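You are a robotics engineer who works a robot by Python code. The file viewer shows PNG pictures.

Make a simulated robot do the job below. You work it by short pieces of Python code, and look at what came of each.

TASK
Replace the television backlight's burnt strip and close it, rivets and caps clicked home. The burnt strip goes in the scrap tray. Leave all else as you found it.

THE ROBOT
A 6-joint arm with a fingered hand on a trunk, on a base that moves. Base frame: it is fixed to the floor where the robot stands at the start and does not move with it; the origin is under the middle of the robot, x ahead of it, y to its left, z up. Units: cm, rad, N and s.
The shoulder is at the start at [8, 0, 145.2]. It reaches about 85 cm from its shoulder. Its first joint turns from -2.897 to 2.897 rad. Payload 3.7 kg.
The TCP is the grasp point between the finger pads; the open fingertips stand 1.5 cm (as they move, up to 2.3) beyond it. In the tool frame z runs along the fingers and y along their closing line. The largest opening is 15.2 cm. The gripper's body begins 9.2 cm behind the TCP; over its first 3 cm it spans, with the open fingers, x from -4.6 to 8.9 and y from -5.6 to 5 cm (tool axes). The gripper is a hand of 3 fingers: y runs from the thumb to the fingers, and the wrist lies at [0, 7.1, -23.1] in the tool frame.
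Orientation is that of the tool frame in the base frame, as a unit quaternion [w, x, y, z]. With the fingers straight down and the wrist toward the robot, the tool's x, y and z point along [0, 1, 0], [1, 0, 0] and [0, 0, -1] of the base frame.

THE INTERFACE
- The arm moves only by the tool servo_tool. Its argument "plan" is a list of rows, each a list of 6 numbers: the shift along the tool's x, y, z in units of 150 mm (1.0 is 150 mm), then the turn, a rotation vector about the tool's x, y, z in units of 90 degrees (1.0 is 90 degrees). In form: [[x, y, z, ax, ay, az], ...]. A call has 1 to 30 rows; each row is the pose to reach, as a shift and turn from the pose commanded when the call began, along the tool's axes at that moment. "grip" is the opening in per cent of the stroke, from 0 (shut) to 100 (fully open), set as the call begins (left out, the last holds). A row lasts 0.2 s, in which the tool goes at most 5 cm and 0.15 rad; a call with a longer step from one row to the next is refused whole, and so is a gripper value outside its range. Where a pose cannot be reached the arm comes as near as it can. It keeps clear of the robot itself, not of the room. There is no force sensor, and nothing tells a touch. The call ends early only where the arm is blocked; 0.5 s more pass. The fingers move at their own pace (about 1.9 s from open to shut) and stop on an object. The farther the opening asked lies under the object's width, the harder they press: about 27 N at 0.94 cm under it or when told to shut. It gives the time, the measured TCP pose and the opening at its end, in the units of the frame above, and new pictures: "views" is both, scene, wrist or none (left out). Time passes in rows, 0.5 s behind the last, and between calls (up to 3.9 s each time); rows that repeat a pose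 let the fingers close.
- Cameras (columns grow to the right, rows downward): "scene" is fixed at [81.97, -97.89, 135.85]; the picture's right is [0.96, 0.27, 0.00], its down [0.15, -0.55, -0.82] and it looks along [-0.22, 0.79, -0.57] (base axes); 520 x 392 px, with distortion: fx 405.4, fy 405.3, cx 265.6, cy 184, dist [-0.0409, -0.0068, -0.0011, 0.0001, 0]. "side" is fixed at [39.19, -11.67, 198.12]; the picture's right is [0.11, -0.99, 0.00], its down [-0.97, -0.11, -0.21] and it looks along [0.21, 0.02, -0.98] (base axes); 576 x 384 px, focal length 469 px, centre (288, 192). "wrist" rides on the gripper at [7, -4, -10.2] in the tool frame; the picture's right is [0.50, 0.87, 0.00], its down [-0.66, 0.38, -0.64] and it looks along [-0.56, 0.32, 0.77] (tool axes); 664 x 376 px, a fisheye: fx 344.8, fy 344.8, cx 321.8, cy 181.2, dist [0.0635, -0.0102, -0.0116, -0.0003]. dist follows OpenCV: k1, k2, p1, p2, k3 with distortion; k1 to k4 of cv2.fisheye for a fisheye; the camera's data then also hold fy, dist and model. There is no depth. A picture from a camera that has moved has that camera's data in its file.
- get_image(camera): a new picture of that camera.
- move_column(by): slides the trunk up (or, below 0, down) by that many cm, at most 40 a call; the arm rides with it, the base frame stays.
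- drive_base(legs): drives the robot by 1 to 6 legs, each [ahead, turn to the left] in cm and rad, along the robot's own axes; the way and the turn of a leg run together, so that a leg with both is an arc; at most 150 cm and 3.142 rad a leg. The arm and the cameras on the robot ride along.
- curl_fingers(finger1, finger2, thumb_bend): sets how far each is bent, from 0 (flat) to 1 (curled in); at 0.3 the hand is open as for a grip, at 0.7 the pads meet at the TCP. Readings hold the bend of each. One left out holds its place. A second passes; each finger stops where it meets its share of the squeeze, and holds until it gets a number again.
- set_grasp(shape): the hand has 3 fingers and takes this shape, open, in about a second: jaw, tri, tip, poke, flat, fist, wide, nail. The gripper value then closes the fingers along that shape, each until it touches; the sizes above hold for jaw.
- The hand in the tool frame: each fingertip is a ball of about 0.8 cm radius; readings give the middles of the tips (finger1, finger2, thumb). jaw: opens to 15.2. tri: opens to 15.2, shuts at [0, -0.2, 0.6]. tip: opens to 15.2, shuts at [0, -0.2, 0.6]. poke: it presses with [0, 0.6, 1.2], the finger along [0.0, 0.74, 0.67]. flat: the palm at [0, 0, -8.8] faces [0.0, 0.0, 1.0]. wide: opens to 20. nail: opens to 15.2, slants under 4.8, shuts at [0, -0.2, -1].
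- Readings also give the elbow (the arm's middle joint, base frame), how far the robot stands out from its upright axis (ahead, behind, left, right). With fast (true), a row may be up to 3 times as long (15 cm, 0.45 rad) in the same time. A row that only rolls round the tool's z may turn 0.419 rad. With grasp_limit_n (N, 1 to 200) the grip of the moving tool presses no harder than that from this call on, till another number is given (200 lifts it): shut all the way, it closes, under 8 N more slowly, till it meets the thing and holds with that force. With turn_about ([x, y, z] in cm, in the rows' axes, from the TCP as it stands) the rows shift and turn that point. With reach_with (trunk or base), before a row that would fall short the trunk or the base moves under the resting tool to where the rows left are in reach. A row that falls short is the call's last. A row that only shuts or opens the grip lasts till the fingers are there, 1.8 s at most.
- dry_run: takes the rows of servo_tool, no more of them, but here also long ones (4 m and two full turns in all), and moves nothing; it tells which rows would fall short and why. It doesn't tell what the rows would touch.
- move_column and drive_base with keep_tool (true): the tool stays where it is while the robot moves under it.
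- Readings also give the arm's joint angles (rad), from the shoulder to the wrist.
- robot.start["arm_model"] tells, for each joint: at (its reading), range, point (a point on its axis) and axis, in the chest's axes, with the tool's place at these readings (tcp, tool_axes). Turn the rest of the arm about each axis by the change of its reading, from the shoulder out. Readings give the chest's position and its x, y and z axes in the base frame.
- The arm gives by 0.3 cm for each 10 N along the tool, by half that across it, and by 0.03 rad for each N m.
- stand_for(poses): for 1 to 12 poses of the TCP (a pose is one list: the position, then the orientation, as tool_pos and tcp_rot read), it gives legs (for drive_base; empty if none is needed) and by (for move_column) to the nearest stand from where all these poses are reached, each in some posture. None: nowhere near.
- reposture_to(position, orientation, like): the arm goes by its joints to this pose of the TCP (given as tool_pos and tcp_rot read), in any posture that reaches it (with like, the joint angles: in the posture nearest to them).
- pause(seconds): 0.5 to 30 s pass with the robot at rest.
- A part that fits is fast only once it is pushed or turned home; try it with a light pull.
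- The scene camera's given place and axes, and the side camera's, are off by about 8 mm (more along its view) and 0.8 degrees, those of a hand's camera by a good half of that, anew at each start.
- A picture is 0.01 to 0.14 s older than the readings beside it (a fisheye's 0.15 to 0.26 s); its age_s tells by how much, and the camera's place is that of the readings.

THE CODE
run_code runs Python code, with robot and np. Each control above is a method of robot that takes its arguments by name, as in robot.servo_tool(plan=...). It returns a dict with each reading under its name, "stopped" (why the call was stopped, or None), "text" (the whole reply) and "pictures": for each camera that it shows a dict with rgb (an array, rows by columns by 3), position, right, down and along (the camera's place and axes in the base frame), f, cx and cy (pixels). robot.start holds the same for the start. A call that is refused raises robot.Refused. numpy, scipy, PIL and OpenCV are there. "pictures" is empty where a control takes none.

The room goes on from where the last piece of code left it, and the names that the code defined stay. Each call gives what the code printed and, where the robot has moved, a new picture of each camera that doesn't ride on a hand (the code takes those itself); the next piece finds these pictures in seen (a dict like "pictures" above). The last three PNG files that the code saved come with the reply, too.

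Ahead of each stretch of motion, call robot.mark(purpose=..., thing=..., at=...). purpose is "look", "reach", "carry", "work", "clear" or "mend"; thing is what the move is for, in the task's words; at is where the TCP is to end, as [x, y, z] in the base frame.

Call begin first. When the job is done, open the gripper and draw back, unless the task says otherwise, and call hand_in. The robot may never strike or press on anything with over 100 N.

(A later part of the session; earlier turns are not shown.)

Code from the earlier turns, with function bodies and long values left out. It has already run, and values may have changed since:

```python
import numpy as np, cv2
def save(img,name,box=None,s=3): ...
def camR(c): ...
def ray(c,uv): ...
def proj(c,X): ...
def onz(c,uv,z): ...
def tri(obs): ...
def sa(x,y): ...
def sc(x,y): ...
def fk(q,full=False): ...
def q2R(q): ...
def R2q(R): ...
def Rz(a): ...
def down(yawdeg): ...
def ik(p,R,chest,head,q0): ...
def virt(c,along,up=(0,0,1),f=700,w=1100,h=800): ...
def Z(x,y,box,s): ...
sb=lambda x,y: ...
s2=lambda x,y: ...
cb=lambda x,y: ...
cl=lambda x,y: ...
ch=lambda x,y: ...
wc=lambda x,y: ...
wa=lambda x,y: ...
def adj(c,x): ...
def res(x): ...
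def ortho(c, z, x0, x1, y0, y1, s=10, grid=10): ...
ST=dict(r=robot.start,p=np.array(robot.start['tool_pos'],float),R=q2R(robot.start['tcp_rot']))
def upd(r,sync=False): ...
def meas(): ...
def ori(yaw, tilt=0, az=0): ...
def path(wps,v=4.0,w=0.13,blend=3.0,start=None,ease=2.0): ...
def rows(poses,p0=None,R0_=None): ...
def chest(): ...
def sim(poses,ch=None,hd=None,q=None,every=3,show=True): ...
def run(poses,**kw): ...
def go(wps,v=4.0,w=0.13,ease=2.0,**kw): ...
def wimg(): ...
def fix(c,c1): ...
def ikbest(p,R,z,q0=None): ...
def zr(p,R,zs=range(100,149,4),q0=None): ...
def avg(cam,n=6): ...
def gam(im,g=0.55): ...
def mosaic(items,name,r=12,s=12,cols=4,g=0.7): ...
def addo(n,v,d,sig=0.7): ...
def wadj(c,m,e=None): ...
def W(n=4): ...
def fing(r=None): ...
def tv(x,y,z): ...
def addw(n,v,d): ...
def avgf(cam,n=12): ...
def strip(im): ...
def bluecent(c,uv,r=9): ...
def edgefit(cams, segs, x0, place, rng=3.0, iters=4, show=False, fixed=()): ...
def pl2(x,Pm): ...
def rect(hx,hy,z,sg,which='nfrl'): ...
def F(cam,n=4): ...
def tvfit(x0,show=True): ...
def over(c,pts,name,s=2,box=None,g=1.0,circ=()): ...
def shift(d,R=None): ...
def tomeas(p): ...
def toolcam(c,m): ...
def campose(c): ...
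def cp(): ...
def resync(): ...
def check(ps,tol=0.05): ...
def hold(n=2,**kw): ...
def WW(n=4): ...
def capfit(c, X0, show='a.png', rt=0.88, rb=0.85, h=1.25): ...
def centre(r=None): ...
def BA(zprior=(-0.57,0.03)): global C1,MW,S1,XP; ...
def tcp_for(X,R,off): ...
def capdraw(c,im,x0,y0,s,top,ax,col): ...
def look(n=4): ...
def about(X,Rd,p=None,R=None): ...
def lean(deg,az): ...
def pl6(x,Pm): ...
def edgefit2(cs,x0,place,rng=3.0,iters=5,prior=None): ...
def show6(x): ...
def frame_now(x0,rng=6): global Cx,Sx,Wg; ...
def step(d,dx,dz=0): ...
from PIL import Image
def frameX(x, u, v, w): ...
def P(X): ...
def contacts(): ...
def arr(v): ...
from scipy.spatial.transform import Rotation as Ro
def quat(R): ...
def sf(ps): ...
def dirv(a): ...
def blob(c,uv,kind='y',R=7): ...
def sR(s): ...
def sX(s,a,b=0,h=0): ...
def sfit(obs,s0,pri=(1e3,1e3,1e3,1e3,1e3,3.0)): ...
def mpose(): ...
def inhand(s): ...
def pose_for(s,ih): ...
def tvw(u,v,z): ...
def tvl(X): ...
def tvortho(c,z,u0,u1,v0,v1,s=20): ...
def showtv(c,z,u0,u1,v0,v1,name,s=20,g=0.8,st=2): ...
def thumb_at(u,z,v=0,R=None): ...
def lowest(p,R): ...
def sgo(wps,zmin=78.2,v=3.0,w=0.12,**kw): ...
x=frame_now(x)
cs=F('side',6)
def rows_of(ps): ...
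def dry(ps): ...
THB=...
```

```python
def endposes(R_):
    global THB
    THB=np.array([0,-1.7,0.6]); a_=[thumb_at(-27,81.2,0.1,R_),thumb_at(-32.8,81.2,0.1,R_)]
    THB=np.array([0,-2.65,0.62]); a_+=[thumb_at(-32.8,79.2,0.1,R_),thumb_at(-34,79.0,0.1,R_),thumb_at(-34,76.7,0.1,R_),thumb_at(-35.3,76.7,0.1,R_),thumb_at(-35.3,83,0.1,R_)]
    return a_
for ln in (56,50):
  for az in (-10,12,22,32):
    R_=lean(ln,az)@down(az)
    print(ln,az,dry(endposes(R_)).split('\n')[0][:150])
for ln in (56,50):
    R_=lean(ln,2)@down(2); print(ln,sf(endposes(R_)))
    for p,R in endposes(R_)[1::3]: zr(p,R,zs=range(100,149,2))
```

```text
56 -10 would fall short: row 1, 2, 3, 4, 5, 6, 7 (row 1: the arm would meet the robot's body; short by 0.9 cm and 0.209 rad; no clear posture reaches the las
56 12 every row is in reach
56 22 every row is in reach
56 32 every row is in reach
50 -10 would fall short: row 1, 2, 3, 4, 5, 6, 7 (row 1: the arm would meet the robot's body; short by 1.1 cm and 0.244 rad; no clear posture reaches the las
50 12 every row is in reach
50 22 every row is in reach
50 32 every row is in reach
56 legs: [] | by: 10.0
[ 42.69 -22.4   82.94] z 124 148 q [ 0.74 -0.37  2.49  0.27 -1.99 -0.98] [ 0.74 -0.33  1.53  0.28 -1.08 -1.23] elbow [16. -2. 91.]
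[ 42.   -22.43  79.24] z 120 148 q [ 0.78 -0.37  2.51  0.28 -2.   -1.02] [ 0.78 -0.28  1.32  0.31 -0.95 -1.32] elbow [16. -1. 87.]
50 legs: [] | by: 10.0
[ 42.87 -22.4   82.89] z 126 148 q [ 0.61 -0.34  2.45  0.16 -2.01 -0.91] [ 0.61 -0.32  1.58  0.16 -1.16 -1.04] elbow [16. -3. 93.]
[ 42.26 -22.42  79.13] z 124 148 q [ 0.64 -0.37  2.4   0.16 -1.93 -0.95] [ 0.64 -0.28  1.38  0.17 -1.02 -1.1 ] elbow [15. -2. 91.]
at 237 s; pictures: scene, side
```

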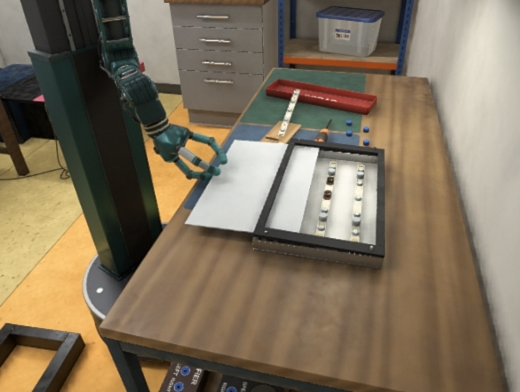

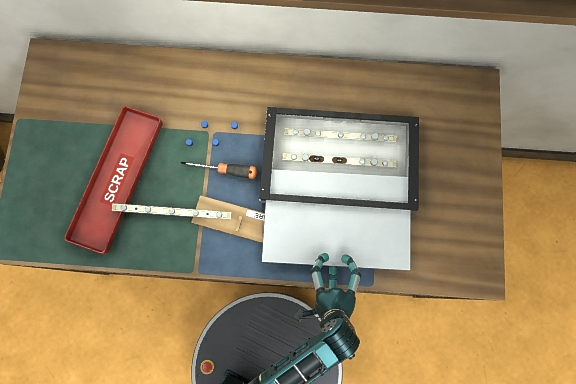

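```python
upd(ST['r'],True)
RDF=lean(57,16)@down(16)
robot.mark(purpose="reach",thing="diffuser",at=[49.2,-22.8,82.2])
THB=np.array([0,-2.7,0.68])
sgo([thumb_at(-27.2,80.3,0.0,lean(58,7)@down(7)),thumb_at(-26.0,80.35,-0.6)],v=0.8,w=0.07); fing()
cs=F('side',3); showtv(cs,81.2,-31,14,-22,22,'c.png',s=24)
```

```text
rows 6 lowest 78.88 end z-axis [ 0.81  0.23 -0.54]
t 238.2 at [ 49.9  -22.66  82.9 ] err [-0.02 -0.02 -0.08] rot 0.007 gap 3.61 q [ 0.53 -0.21  1.96  0.28 -1.63 -1.12]
bend [0.61, 0.61, 0.61] tips tool [[2.36, 1.3, 0.61], [-2.35, 1.29, 0.66], [-0.03, -2.7, 0.71]] 
 world [[50.41, -20.06, 83.67], [51.76, -24.57, 83.62], [49.08, -22.92, 80.24]]
at 238 s; pictures: scene, side, c.png
```

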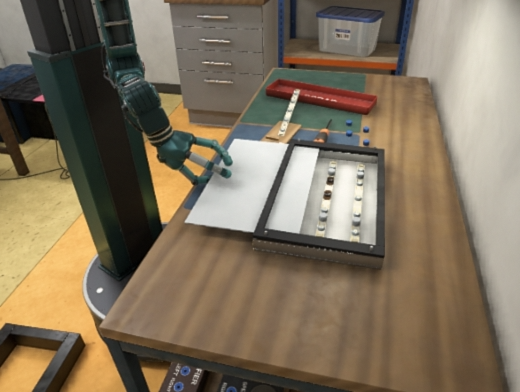

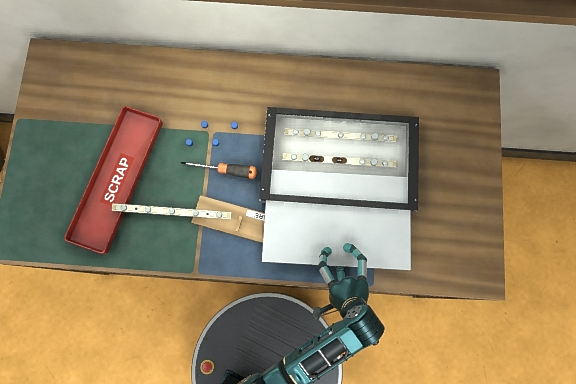

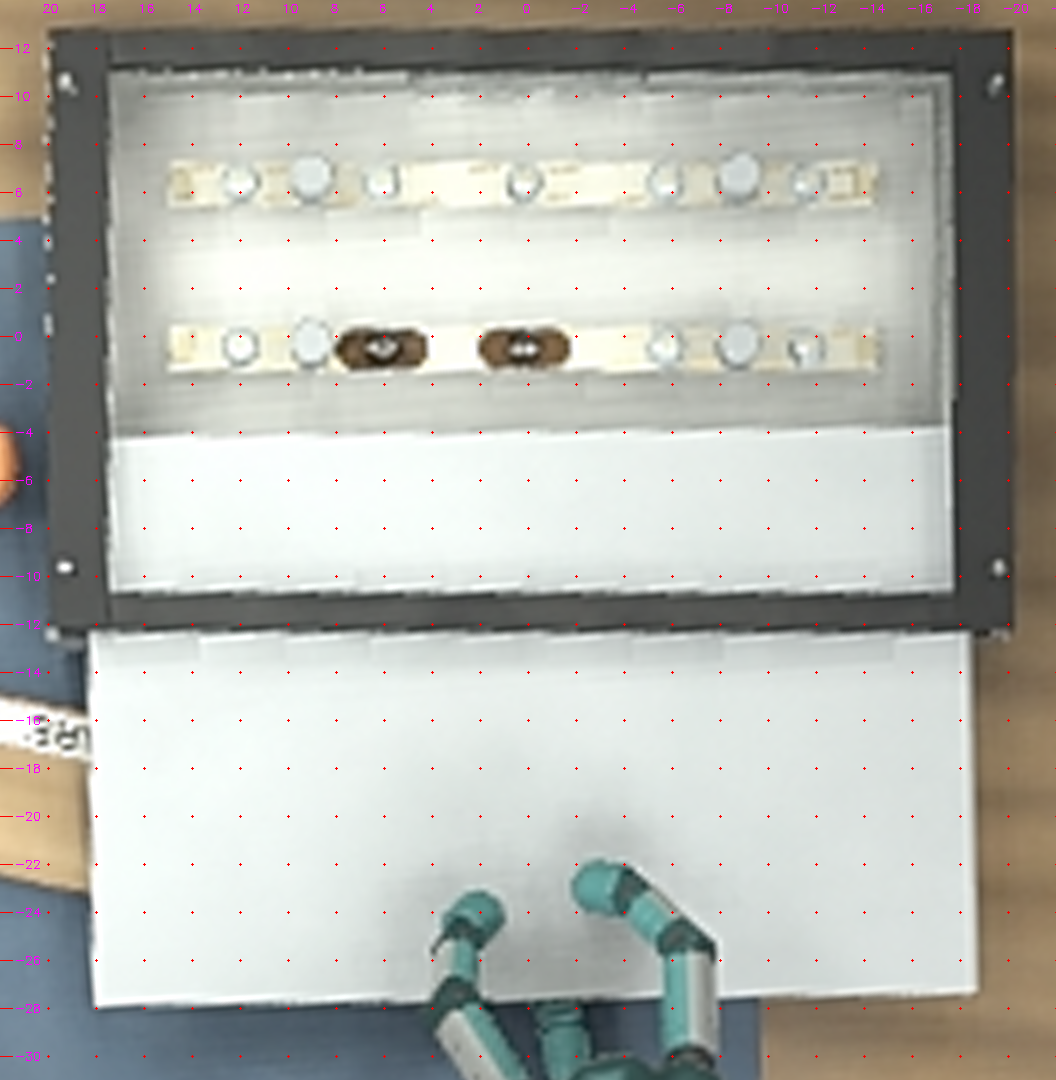

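```python
hold(3,grip=5); fing()
robot.mark(purpose="work",thing="diffuser",at=[43.7,-22.6,82.6])
sgo([(ST['p']-dirv(2)*6.1+dirv(92)*0.3+[0,0,-0.35],ST['R'])],v=1.0); fing()
cs=F('side',4); showtv(cs,81.6,-37,14,-22,22,'c.png',s=22)
cc=F('scene',4); save(gam(cc['rgb'],0.7),'b.png',s=5,box=(130,110,400,280))
```

```text
t 239.6 at [ 49.93 -22.67  82.92] err [ 0.01 -0.03 -0.06] rot 0.014 gap 2.09 q [ 0.54 -0.21  1.96  0.28 -1.62 -1.13]
bend [0.73, 0.73, 0.65] tips tool [[0.55, 0.32, -0.12], [-0.6, 0.3, -0.08], [-0.07, -1.43, 0.36]] 
 world [[49.84, -22.12, 83.26], [50.19, -23.22, 83.21], [49.51, -22.86, 81.52]]
rows 8 lowest 78.76 end z-axis [ 0.81  0.23 -0.54]
t 241.5 at [ 43.89 -22.57  82.46] err [ 0.08 -0.02 -0.17] rot 0.019 gap 2.02 q [ 0.79 -0.31  2.02  0.31 -1.66 -1.37]
bend [0.73, 0.73, 0.65] tips tool [[0.55, 0.32, -0.12], [-0.6, 0.3, -0.08], [-0.06, -1.55, 0.45]] 
 world [[43.8, -22.02, 82.8], [44.14, -23.12, 82.76], [43.49, -22.75, 80.91]]
at 242 s; pictures: scene, side, c.png, b.png
```

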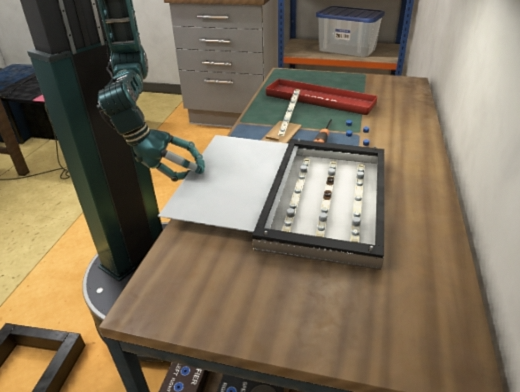

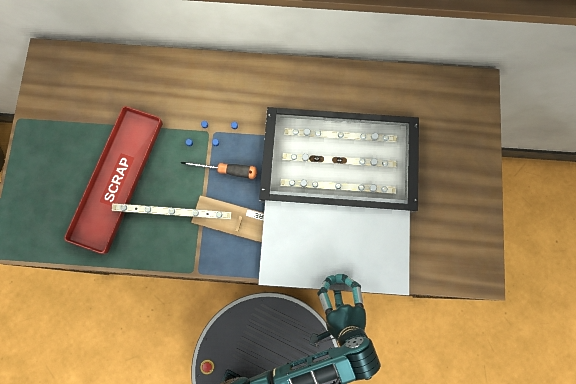

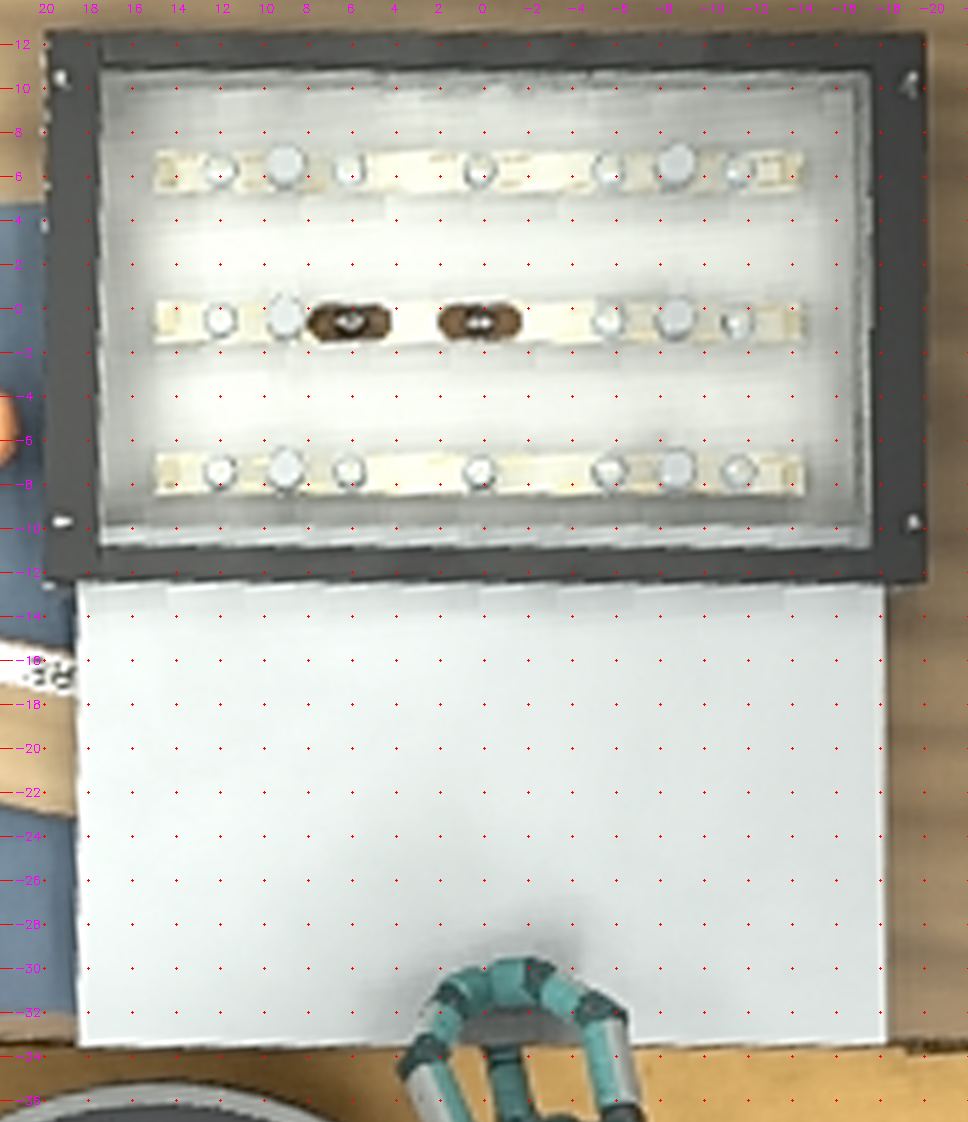

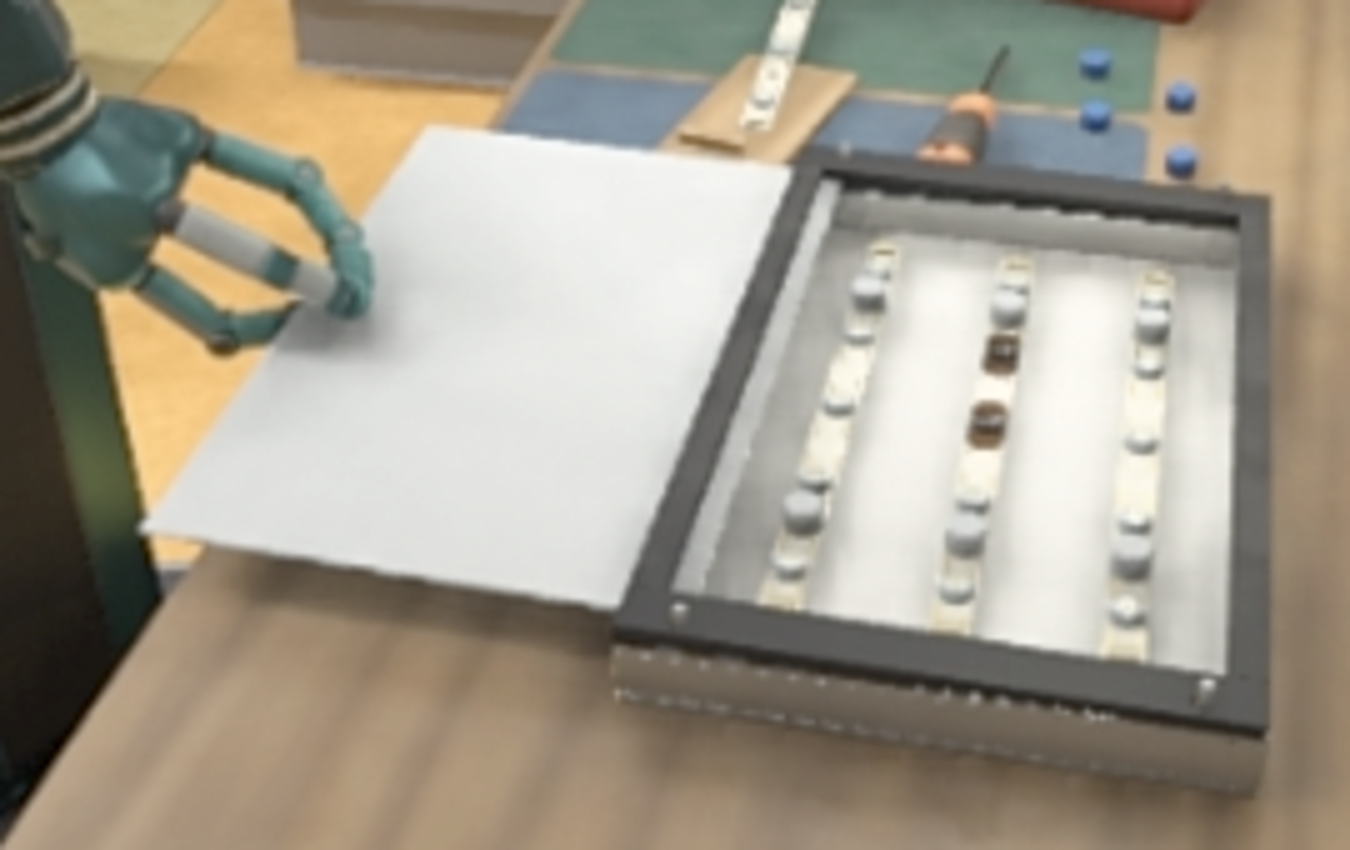

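```python
sgo([(ST['p']-dirv(2)*0.7,ST['R'])],v=0.5)
robot.mark(purpose="carry",thing="diffuser",at=[42.0,-22.7,79.4])
hold(2,grip=24); T_=fing(); print(tvl(T_[2]))
THB=np.array([0,-2.7,0.66])
sgo([thumb_at(-33.95,79.3,-0.3)],v=0.5,zmin=77); T_=fing(); print(tvl(T_[2]))
cs=F('side',4); showtv(cs,80.2,-37,-4,-22,22,'c.png',s=28)
cw=look(3); save(gam(cw['rgb'],0.7),'a.png',s=2)
```

```text
rows 4 lowest 78.76 end z-axis [ 0.81  0.23 -0.54]
t 242.6 at [ 43.24 -22.77  82.48] err [ 0.12 -0.2  -0.15] rot 0.018 gap 2.02 q [ 0.82 -0.32  2.03  0.31 -1.67 -1.4 ]
t 244.1 at [ 43.23 -22.76  82.44] err [ 0.11 -0.19 -0.19] rot 0.007 gap 3.83 q [ 0.81 -0.32  2.04  0.3  -1.67 -1.4 ]
bend [0.61, 0.6, 0.6] tips tool [[2.34, 1.31, 0.6], [-2.3, 1.33, 0.56], [-0.01, -2.89, 0.59]] 
 world [[43.74, -20.18, 83.22], [45.01, -24.64, 83.26], [42.21, -23.06, 79.69]]
[-32.84  -0.54  79.69]
rows 5 lowest 78.05 end z-axis [ 0.81  0.23 -0.54]
t 245.6 at [ 42.05 -22.74  81.89] err [ 0.07 -0.14 -0.03] rot 0.007 gap 3.57 q [ 0.86 -0.33  2.02  0.3  -1.66 -1.46]
bend [0.61, 0.6, 0.61] tips tool [[2.34, 1.31, 0.6], [-2.3, 1.33, 0.56], [-0.05, -2.64, 0.63]] 
 world [[42.56, -20.15, 82.67], [43.83, -24.62, 82.71], [41.21, -23.04, 79.33]]
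[-33.85  -0.48  79.33]
at 246 s; pictures: scene, side, c.png, a.png
```

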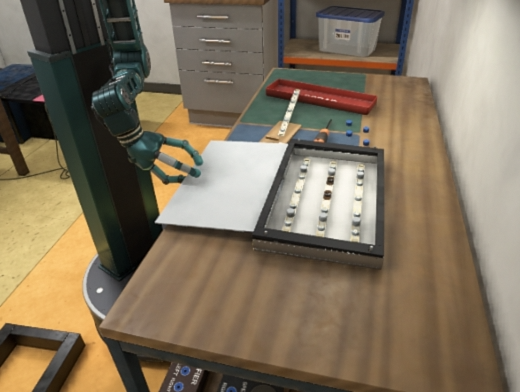

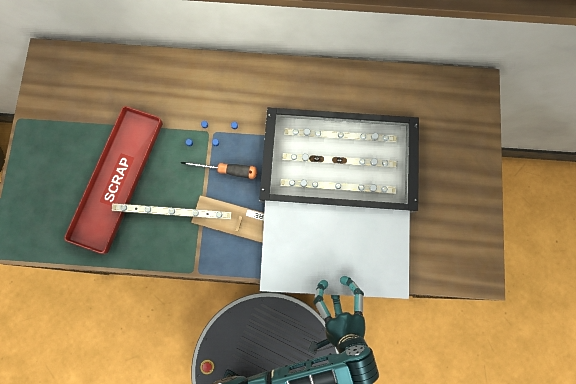

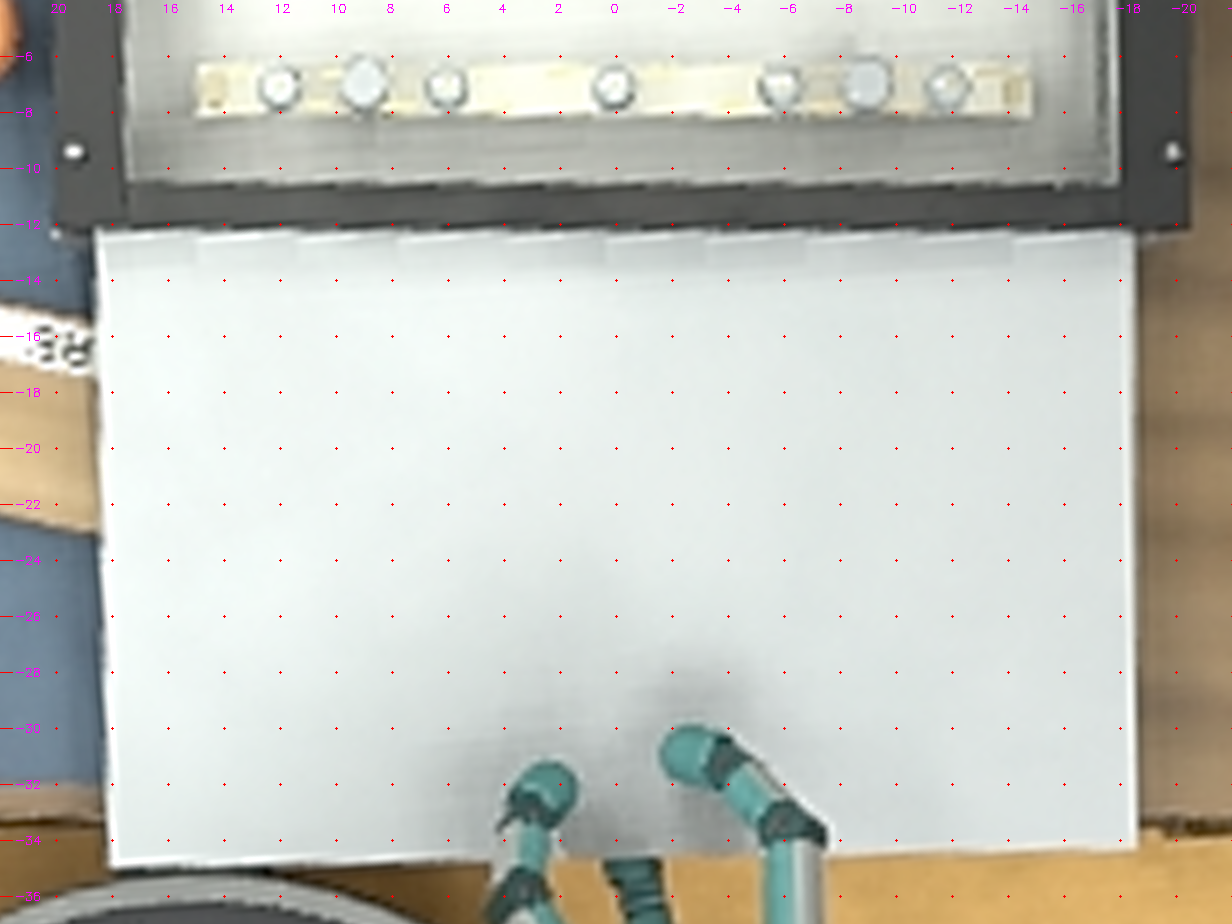

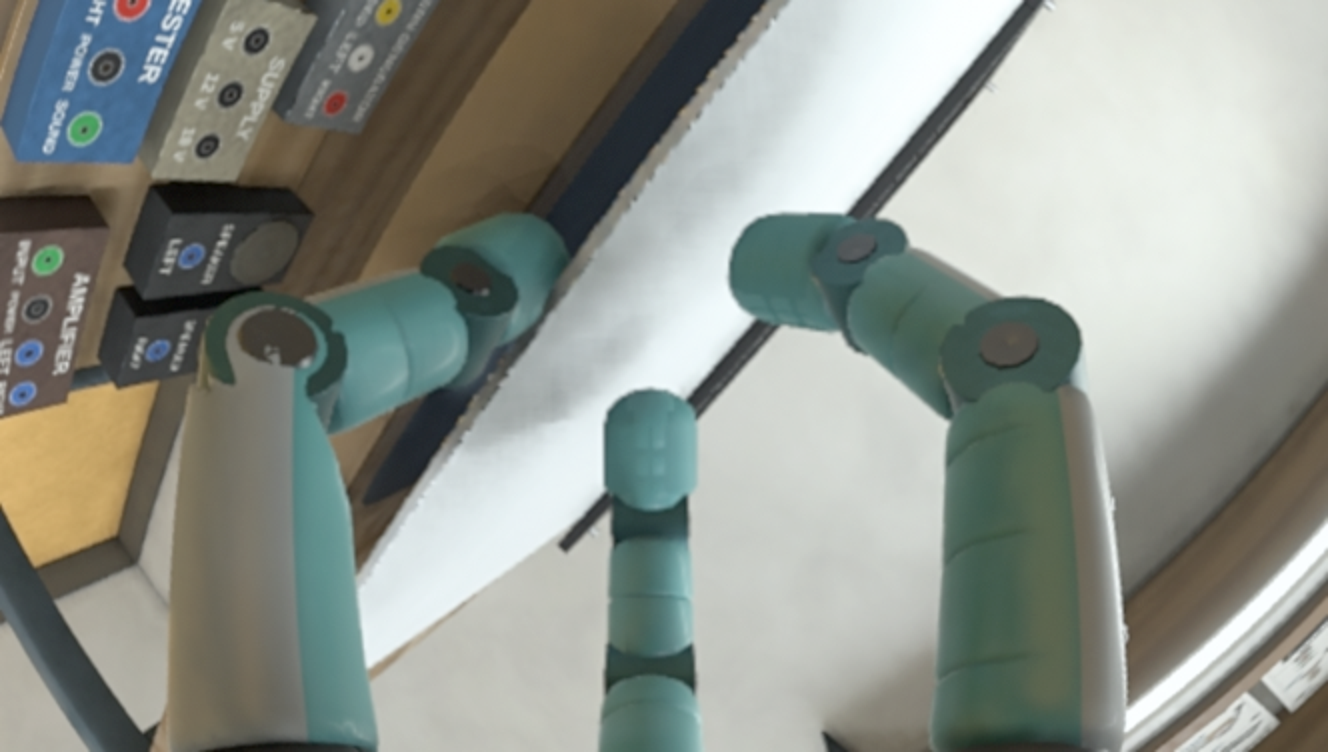

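```python
sgo([thumb_at(-34.0,78.6,-0.3),thumb_at(-34.05,76.6,-0.3)],v=0.6,zmin=74); T_=fing(); print(tvl(T_[2]),ST['r']['chest axes'][2])
x=frame_now(x)
cs=F('side',4); showtv(cs,78.2,-37,-4,-22,22,'c.png',s=28)
cw=WW(3); save(gam(cw['rgb'],0.7),'a.png',s=2)
```

```text
rows 7 lowest 75.35 end z-axis [ 0.81  0.23 -0.54]
t 247.9 at [ 42.06 -22.85  79.15] err [ 0.18 -0.24 -0.07] rot 0.007 gap 3.74 q [ 0.87 -0.33  1.91  0.3  -1.56 -1.49]
bend [0.61, 0.6, 0.6] tips tool [[2.34, 1.31, 0.6], [-2.3, 1.33, 0.56], [-0.06, -2.64, 0.56]] 
 world [[42.57, -20.26, 79.93], [43.84, -24.73, 79.97], [41.16, -23.17, 76.63]]
[-33.9   -0.62  76.63] [0.0, 0.0, 1.0]
n [295, 291] med 0.14
xy [ 74.98 -21.44] z 82.16 yaw 1.89 roll -0.04 pitch 1.16
holes [[84.34, -1.92, 81.94], [85.6, -40.3, 81.97], [64.35, -2.58, 82.34], [65.62, -40.96, 82.37]]
at 248 s; pictures: scene, side, b.png, c.png, a.png
```

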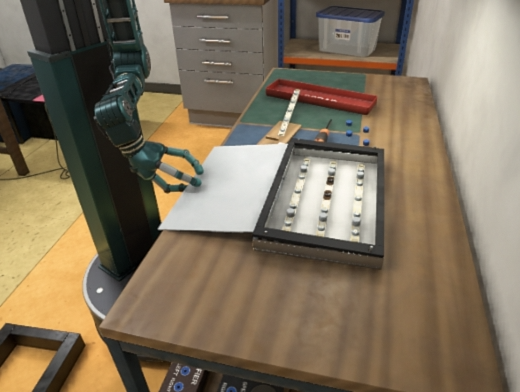

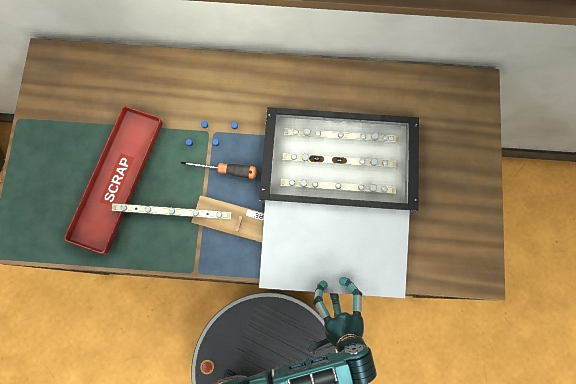

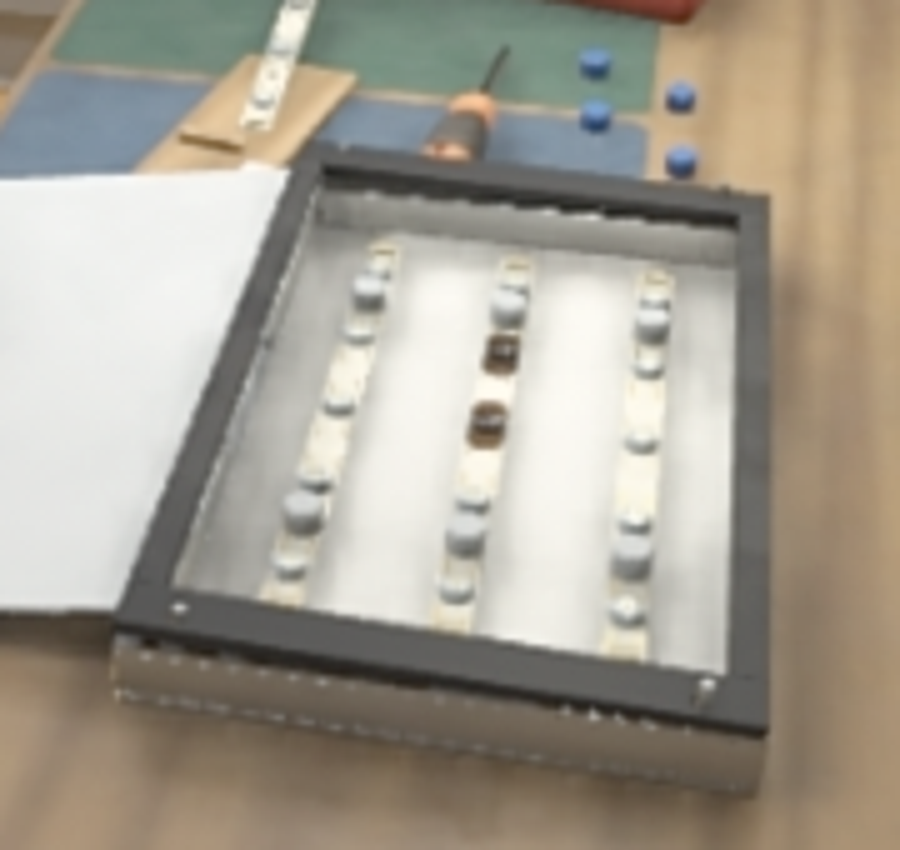

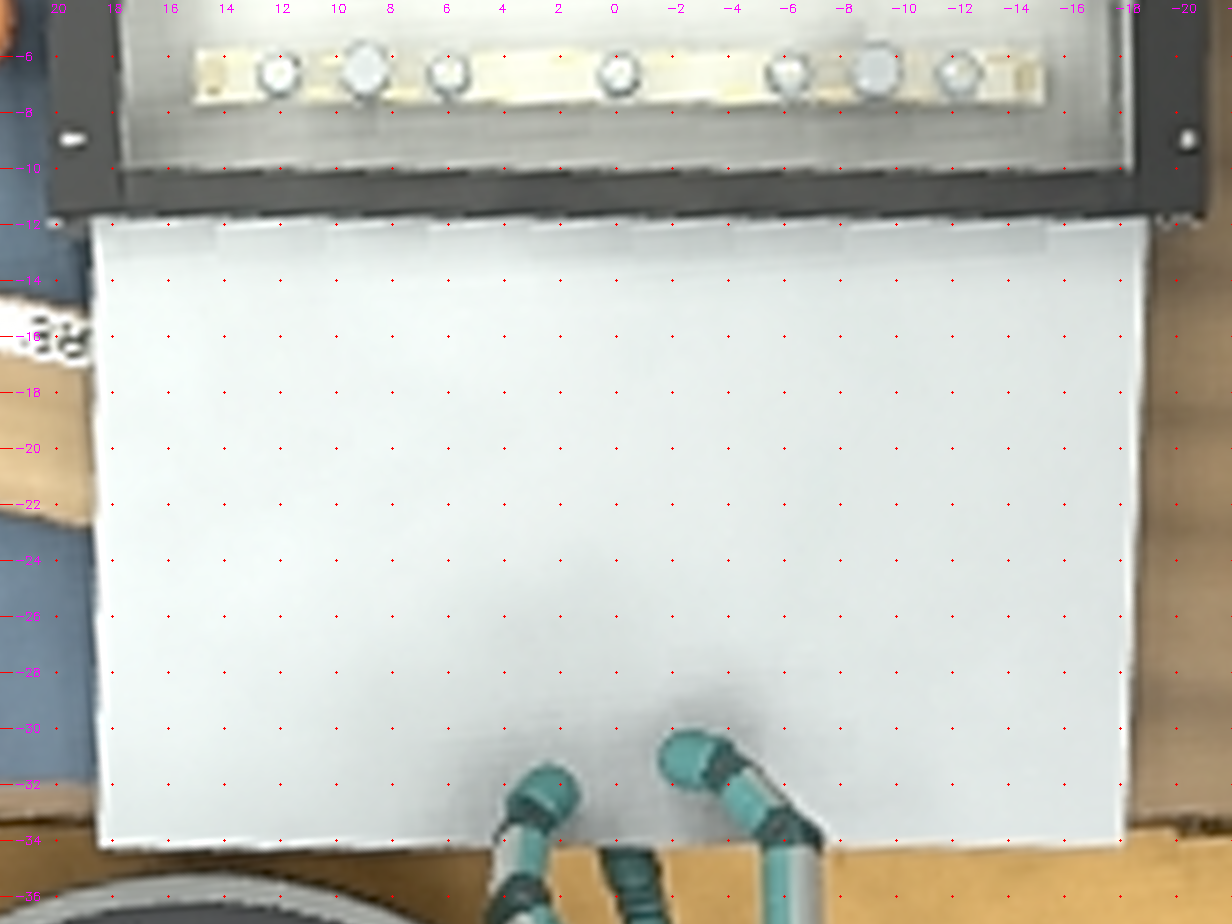

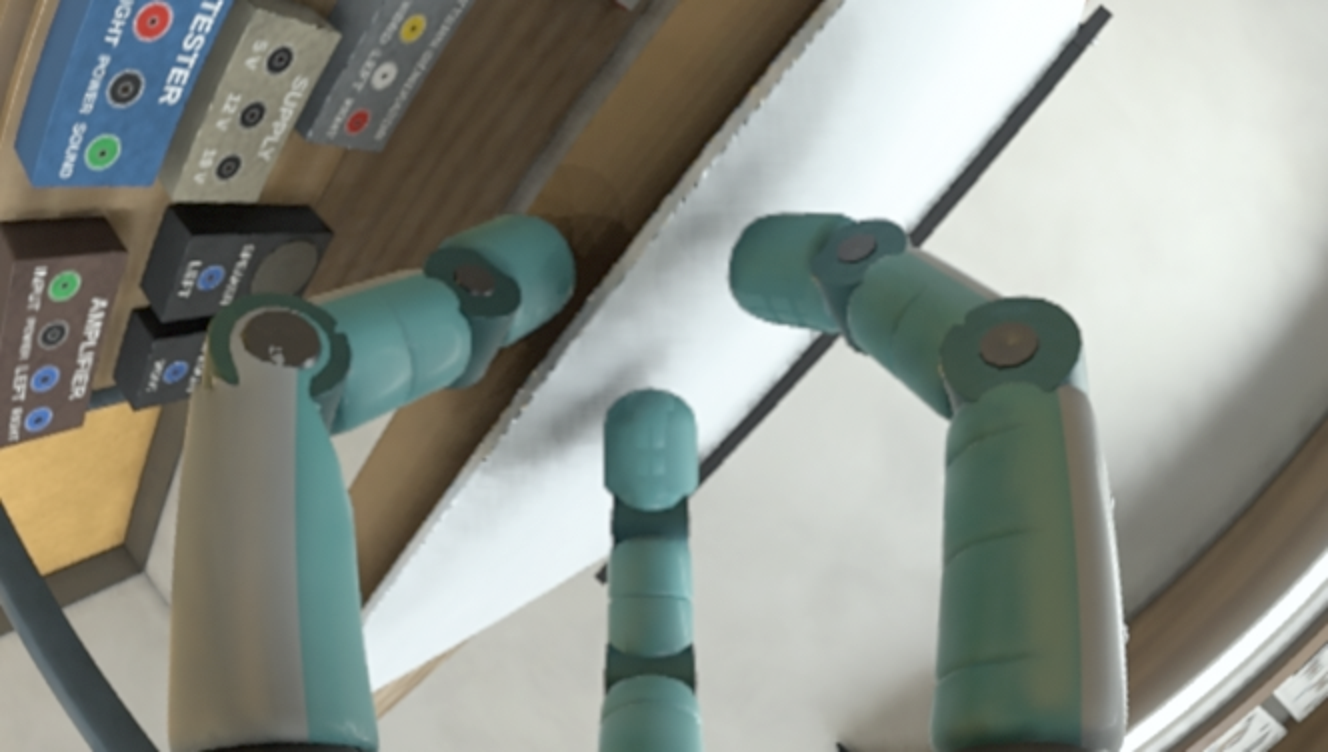

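```python
PDIFF=(ST['p'].copy(),ST['R'].copy())
R122=down(122)
w1=[thumb_at(-35.6,76.7,-0.3),thumb_at(-35.6,80.0,-0.3),thumb_at(-33,84,-0.3),(np.array([58,-18,90.]),lean(28,12)@down(65)),(tvw(-3,8,89.5),lean(4,2)@R122)]
ps=path(w1,v=4,w=0.14); print(len(ps)); sim(ps); print(dry(ps[:30]))
print(min(lowest(p,R) for p,R in ps[5:]))
zr(tvw(0,9,85),R122,zs=range(100,149,2)); zr(tvw(-3,8,89.5),lean(4,2)@R122,zs=range(100,149,2))
```

```text
20
0 [ 41.3 -22.6  79.6] q [ 0.89 -0.34  1.94  0.3  -1.59 -1.5 ] e0.00 dq0.03 el [ 18.  -2. 101.] wr [ 26. -27.  98.]
3 [ 43.9 -22.2  86.6] q [ 0.72 -0.31  2.21  0.25 -1.8  -1.32] e0.00 dq0.14 el [ 17.  -4. 100.] wr [ 30. -26. 106.]
6 [ 49.9 -20.4  88.2] q [ 0.24 -0.18  2.26 -0.07 -1.84 -1.22] e0.00 dq0.15 el [ 18.  -8. 100.] wr [ 39. -22. 110.]
9 [ 56.  -18.6  89.6] q [-0.11  0.02  2.15 -0.42 -1.91 -1.33] e0.00 dq0.12 el [ 24. -11. 100.] wr [ 47. -16. 112.]
12 [ 61.5 -16.9  89.9] q [-0.25  0.2   1.95 -0.57 -1.83 -1.6 ] e0.00 dq0.10 el [ 30. -11. 101.] wr [ 54. -13. 112.]
15 [ 66.6 -15.2  89.7] q [-0.32  0.36  1.69 -0.6  -1.67 -1.88] e0.00 dq0.09 el [ 36. -10. 103.] wr [ 61. -10. 112.]
18 [ 71.3 -13.6  89.5] q [-0.38  0.52  1.42 -0.6  -1.5  -2.13] e0.00 dq0.08 el [ 40.  -9. 106.] wr [ 66.  -8. 112.]
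19 [ 71.7 -13.5  89.5] q [-0.38  0.53  1.39 -0.6  -1.48 -2.15] e0.00 dq0.03 el [ 41.  -9. 106.] wr [ 66.  -8. 112.]
every row is in reach
fingertips at the last pose, as now bent (base frame): [[69.2, -13.7, 88.8], [73.0, -11.2, 89.1], [73.2, -15.8, 89.0]]
85.18382230693977
[ 74.71 -12.4   85.  ] z 102 140 q [-0.4   1.1   1.39 -0.67 -2.   -2.51] [-0.4   0.77  0.56 -0.7  -1.07 -1.8 ] elbow [52. -8. 90.]
[ 71.75 -13.5   89.5 ] z 112 148 q [-0.38  0.87  1.67 -0.66 -1.98 -2.51] [-0.38  0.56  0.8  -0.71 -1.03 -1.79] elbow [49. -8. 93.]
at 248 s; pictures: scene, side
```

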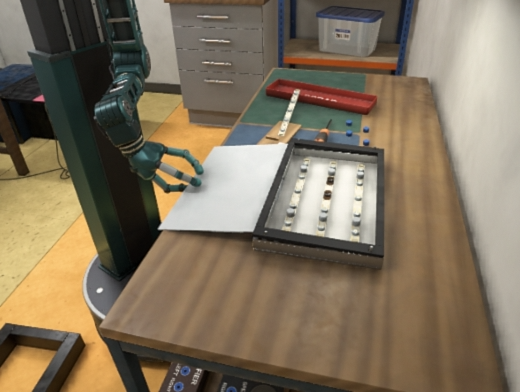

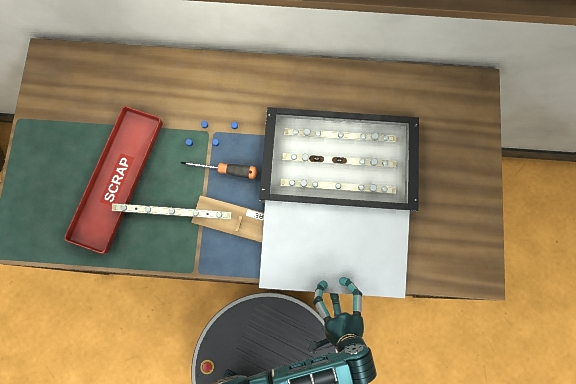

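```python
robot.mark(purpose="clear",thing="diffuser",at=[40.3,-22.6,82.6])
sgo([thumb_at(-35.6,76.7,-0.3)],v=1.2,zmin=74)
robot.mark(purpose="reach",thing="rivet",at=[74.7,-12.4,81.2])
w1=[thumb_at(-35.7,81.0,-0.3),thumb_at(-32,85,-0.3),(np.array([58,-18,91.]),lean(28,12)@down(65)),(tvw(0,9,91),R122)]
ps=path(w1,v=3.5,w=0.14)
for p,R in ps[:5]: print(np.round(tvl(p+R@THB),1))
assert all(tvl(p+R@THB)[0]<-35.3 or tvl(p+R@THB)[2]>80 for p,R in ps)
sgo(w1,v=3.5,w=0.14,zmin=74,grip=22)
Rk=ST['R'].copy(); r=robot.move_column(by=-6); upd(r,True); ST['R']=Rk
cw=look(6); fing(); print(ST['p'],cp())
save(cw['rgb'],'a.png',s=2)
```

```text
rows 4 lowest 75.36 end z-axis [ 0.81  0.23 -0.54]
t 249.4 at [ 40.26 -22.81  79.24] err [-0.07 -0.15 -0.08] rot 0.007 gap 3.69 q [ 0.95 -0.34  1.92  0.3  -1.59 -1.57]
[-35.6  -0.3  77.6]
[-35.3  -0.3  80. ]
[-33.9  -0.3  82.9]
[-31.8  -0.2  84.7]
[-29.8  -0.   85.6]
rows 20 lowest 76.3 end z-axis [-0.  0. -1.]
t 253.9 at [ 74.58 -12.54  90.87] err [-0.13 -0.14 -0.13] rot 0.011 gap 3.44 q [-0.4   0.69  1.17 -0.59 -1.49 -2.14]
bend [0.61, 0.61, 0.61] tips tool [[2.22, 1.34, 0.64], [-2.3, 1.26, 0.69], [0.08, -2.54, 0.69]] 
 world [[72.05, -12.58, 84.44], [75.92, -10.23, 84.43], [75.93, -14.72, 84.41]]
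[ 74.67 -12.36  85.09] (array([ 74.84, -12.43,  84.96]), array([[-0.85, -0.53,  0.01],
       [-0.53,  0.85,  0.01],
       [-0.01,  0.  , -1.  ]]))
at 256 s; pictures: scene, side, a.png
```

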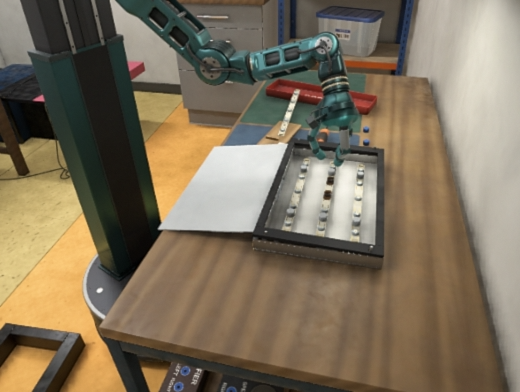

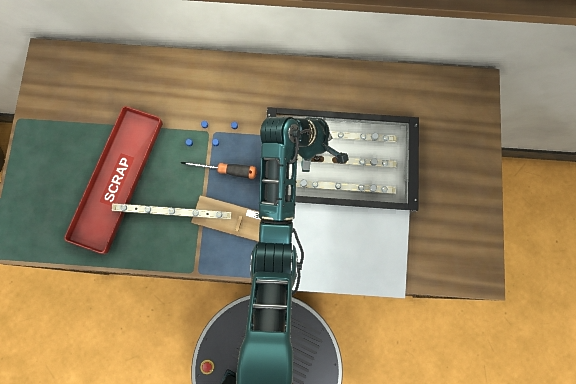

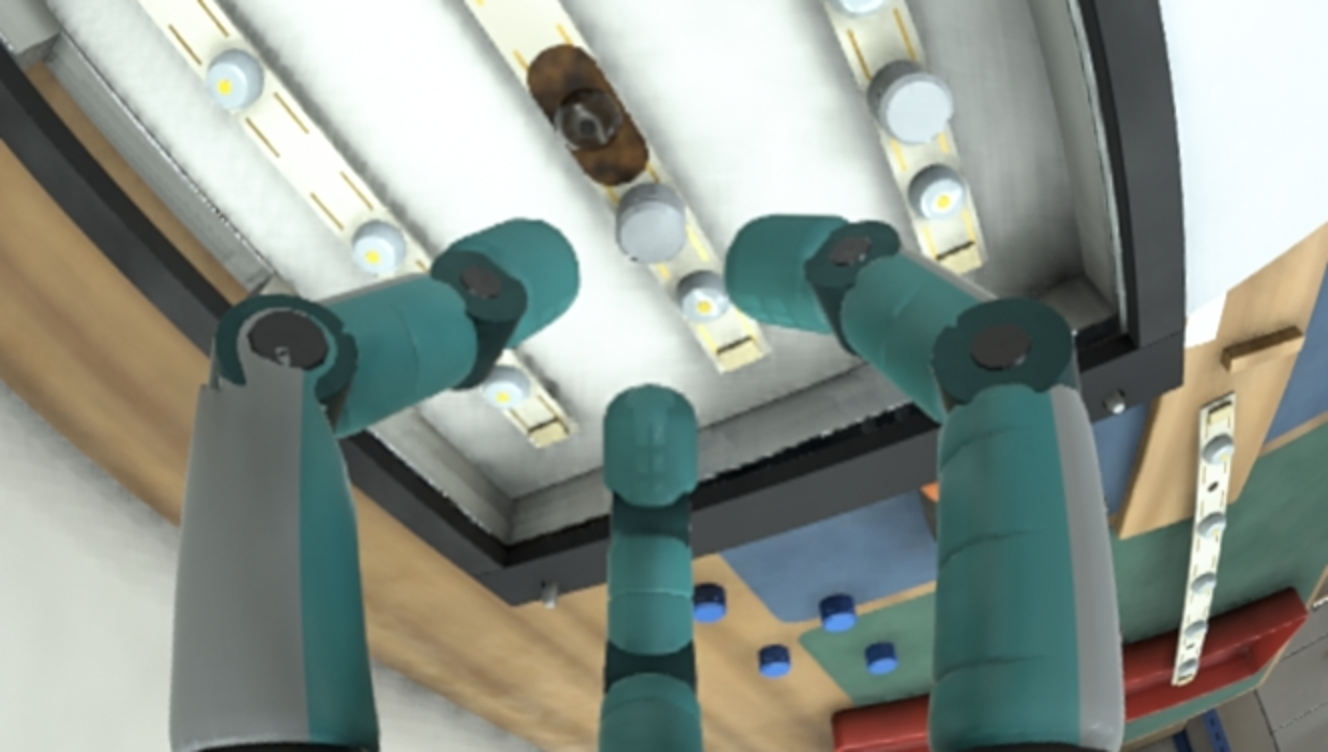

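```python
CR1=cw
v=virt(cw,tvw(-1,9.5,79.9)-np.array(cw['position']),f=1900,w=1400,h=900)
Image.fromarray(np.uint8(np.clip(arr(v),0,255))).save('a.png')
cs2=F('side',8); cc2=F('scene',8)
def sidept(c,z,u,v_): return np.ravel(proj(c,tvw(u,v_,z)))
# triangulate LED dots / rivet tops between wrist and side (earlier unobstructed picture cs)
for name,uvw,(u_,v_) in (('far0',(226,87),(7,0)),('far6',(373,257),(7,6)),('far12',(503,398),(7,12)),('mid12',(703,306),(0,12)),('near12',(943,201),(-7,12))):
    uv=blob(cw,np.array(uvw)/2-0.25,R=5)
    print(name,[np.round(tvl(onz(cw,uv,z)),2) for z in (80.0,80.3)])
for nm,u_ in (('mid',0),('near',-7)):
    X_=capfit(cw,tvw(u_,9,80.85),'b.png' if u_==0 else 'c.png',rt=.9,rb=.88); print(nm,X_)
```

```text
Traceback (most recent call last):
  File "code146", line 10, in <module>
    print(name,[np.round(tvl(onz(cw,uv,z)),2) for z in (80.0,80.3)])
                         ~~~^^^^^^^^^^^^^^
  File "code126", line 3, in tvl
    d=np.array(X)-[75.02,-21.39,0]; return np.array([d@dirv(1.97),d@dirv(91.97),d[2]])
                                                                                ~^^^
IndexError: index 2 is out of bounds for axis 0 with size 1
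at 256 s; pictures: a.png
```

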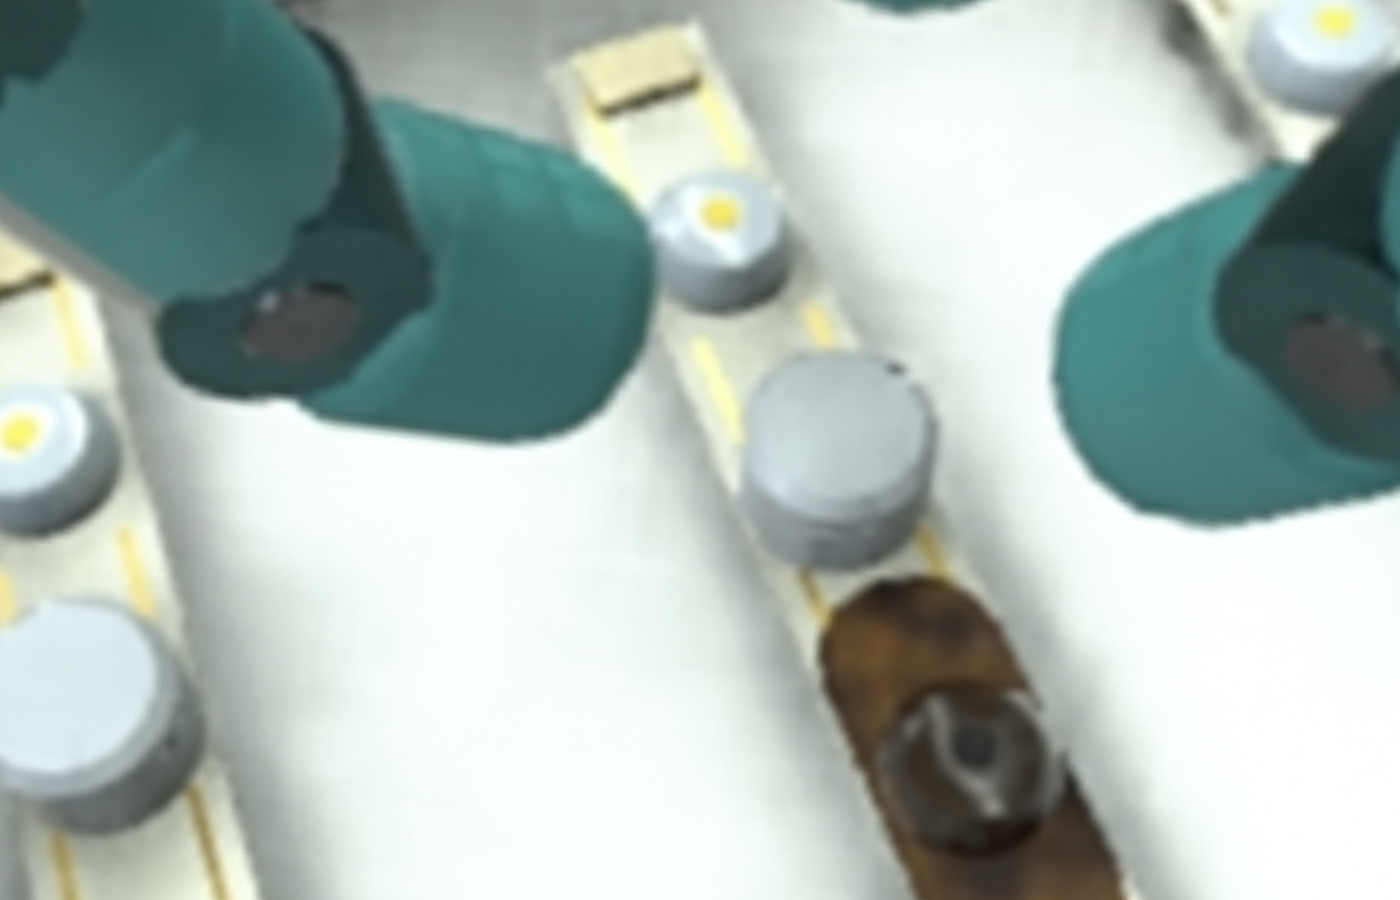

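```python
def tvl(X):
    d=np.ravel(X)-[75.02,-21.39,0]; return np.array([d@dirv(1.97),d@dirv(91.97),d[2]])
L={'far0':((226,87),(7,0)),'far6':((373,257),(7,6)),'far12':((503,398),(7,12)),'mid12':((703,306),(0,12)),'near12':((943,201),(-7,12))}
for name,(uvw,(u_,v_)) in L.items():
    uv=blob(cw,np.array(uvw)/2-0.25,R=5)
    print(name,[np.round(tvl(onz(cw,uv,z)),2) for z in (79.8,80.1,80.4)])
print(np.round(tvl(cw['position']),2))
im,us,vs=tvortho(cw,80.7,-9,3,5,14,s=80); Image.fromarray(np.uint8(np.clip(im,0,255))).save('c.png')
showtv(cw,80.7,-9,3,5,14,'c.png',s=80,g=1,st=1)
showtv(cs,79.6,-9,9,-17,17,'b.png',s=40,g=1.3,st=1)
showtv(cc2,79.6,-9,9,-17,17,'a.png',s=40,g=1.3,st=1)
```

```text
far0 [array([ 7.24, -0.01, 79.8 ]), array([ 7.02,  0.02, 80.1 ]), array([ 6.8 ,  0.05, 80.4 ])]
far6 [array([ 7.2,  6. , 79.8]), array([ 6.98,  5.92, 80.1 ]), array([ 6.77,  5.83, 80.4 ])]
far12 [array([ 7.18, 12.01, 79.8 ]), array([ 6.96, 11.81, 80.1 ]), array([ 6.74, 11.6 , 80.4 ])]
mid12 [array([ 0.17, 12.01, 79.8 ]), array([ 0.09, 11.81, 80.1 ]), array([ 0.01, 11.61, 80.4 ])]
near12 [array([-6.87, 12.01, 79.8 ]), array([-6.82, 11.8 , 80.1 ]), array([-6.76, 11.6 , 80.4 ])]
[-4.03  1.59 95.29]
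at 256 s; pictures: c.png, b.png, a.png
```

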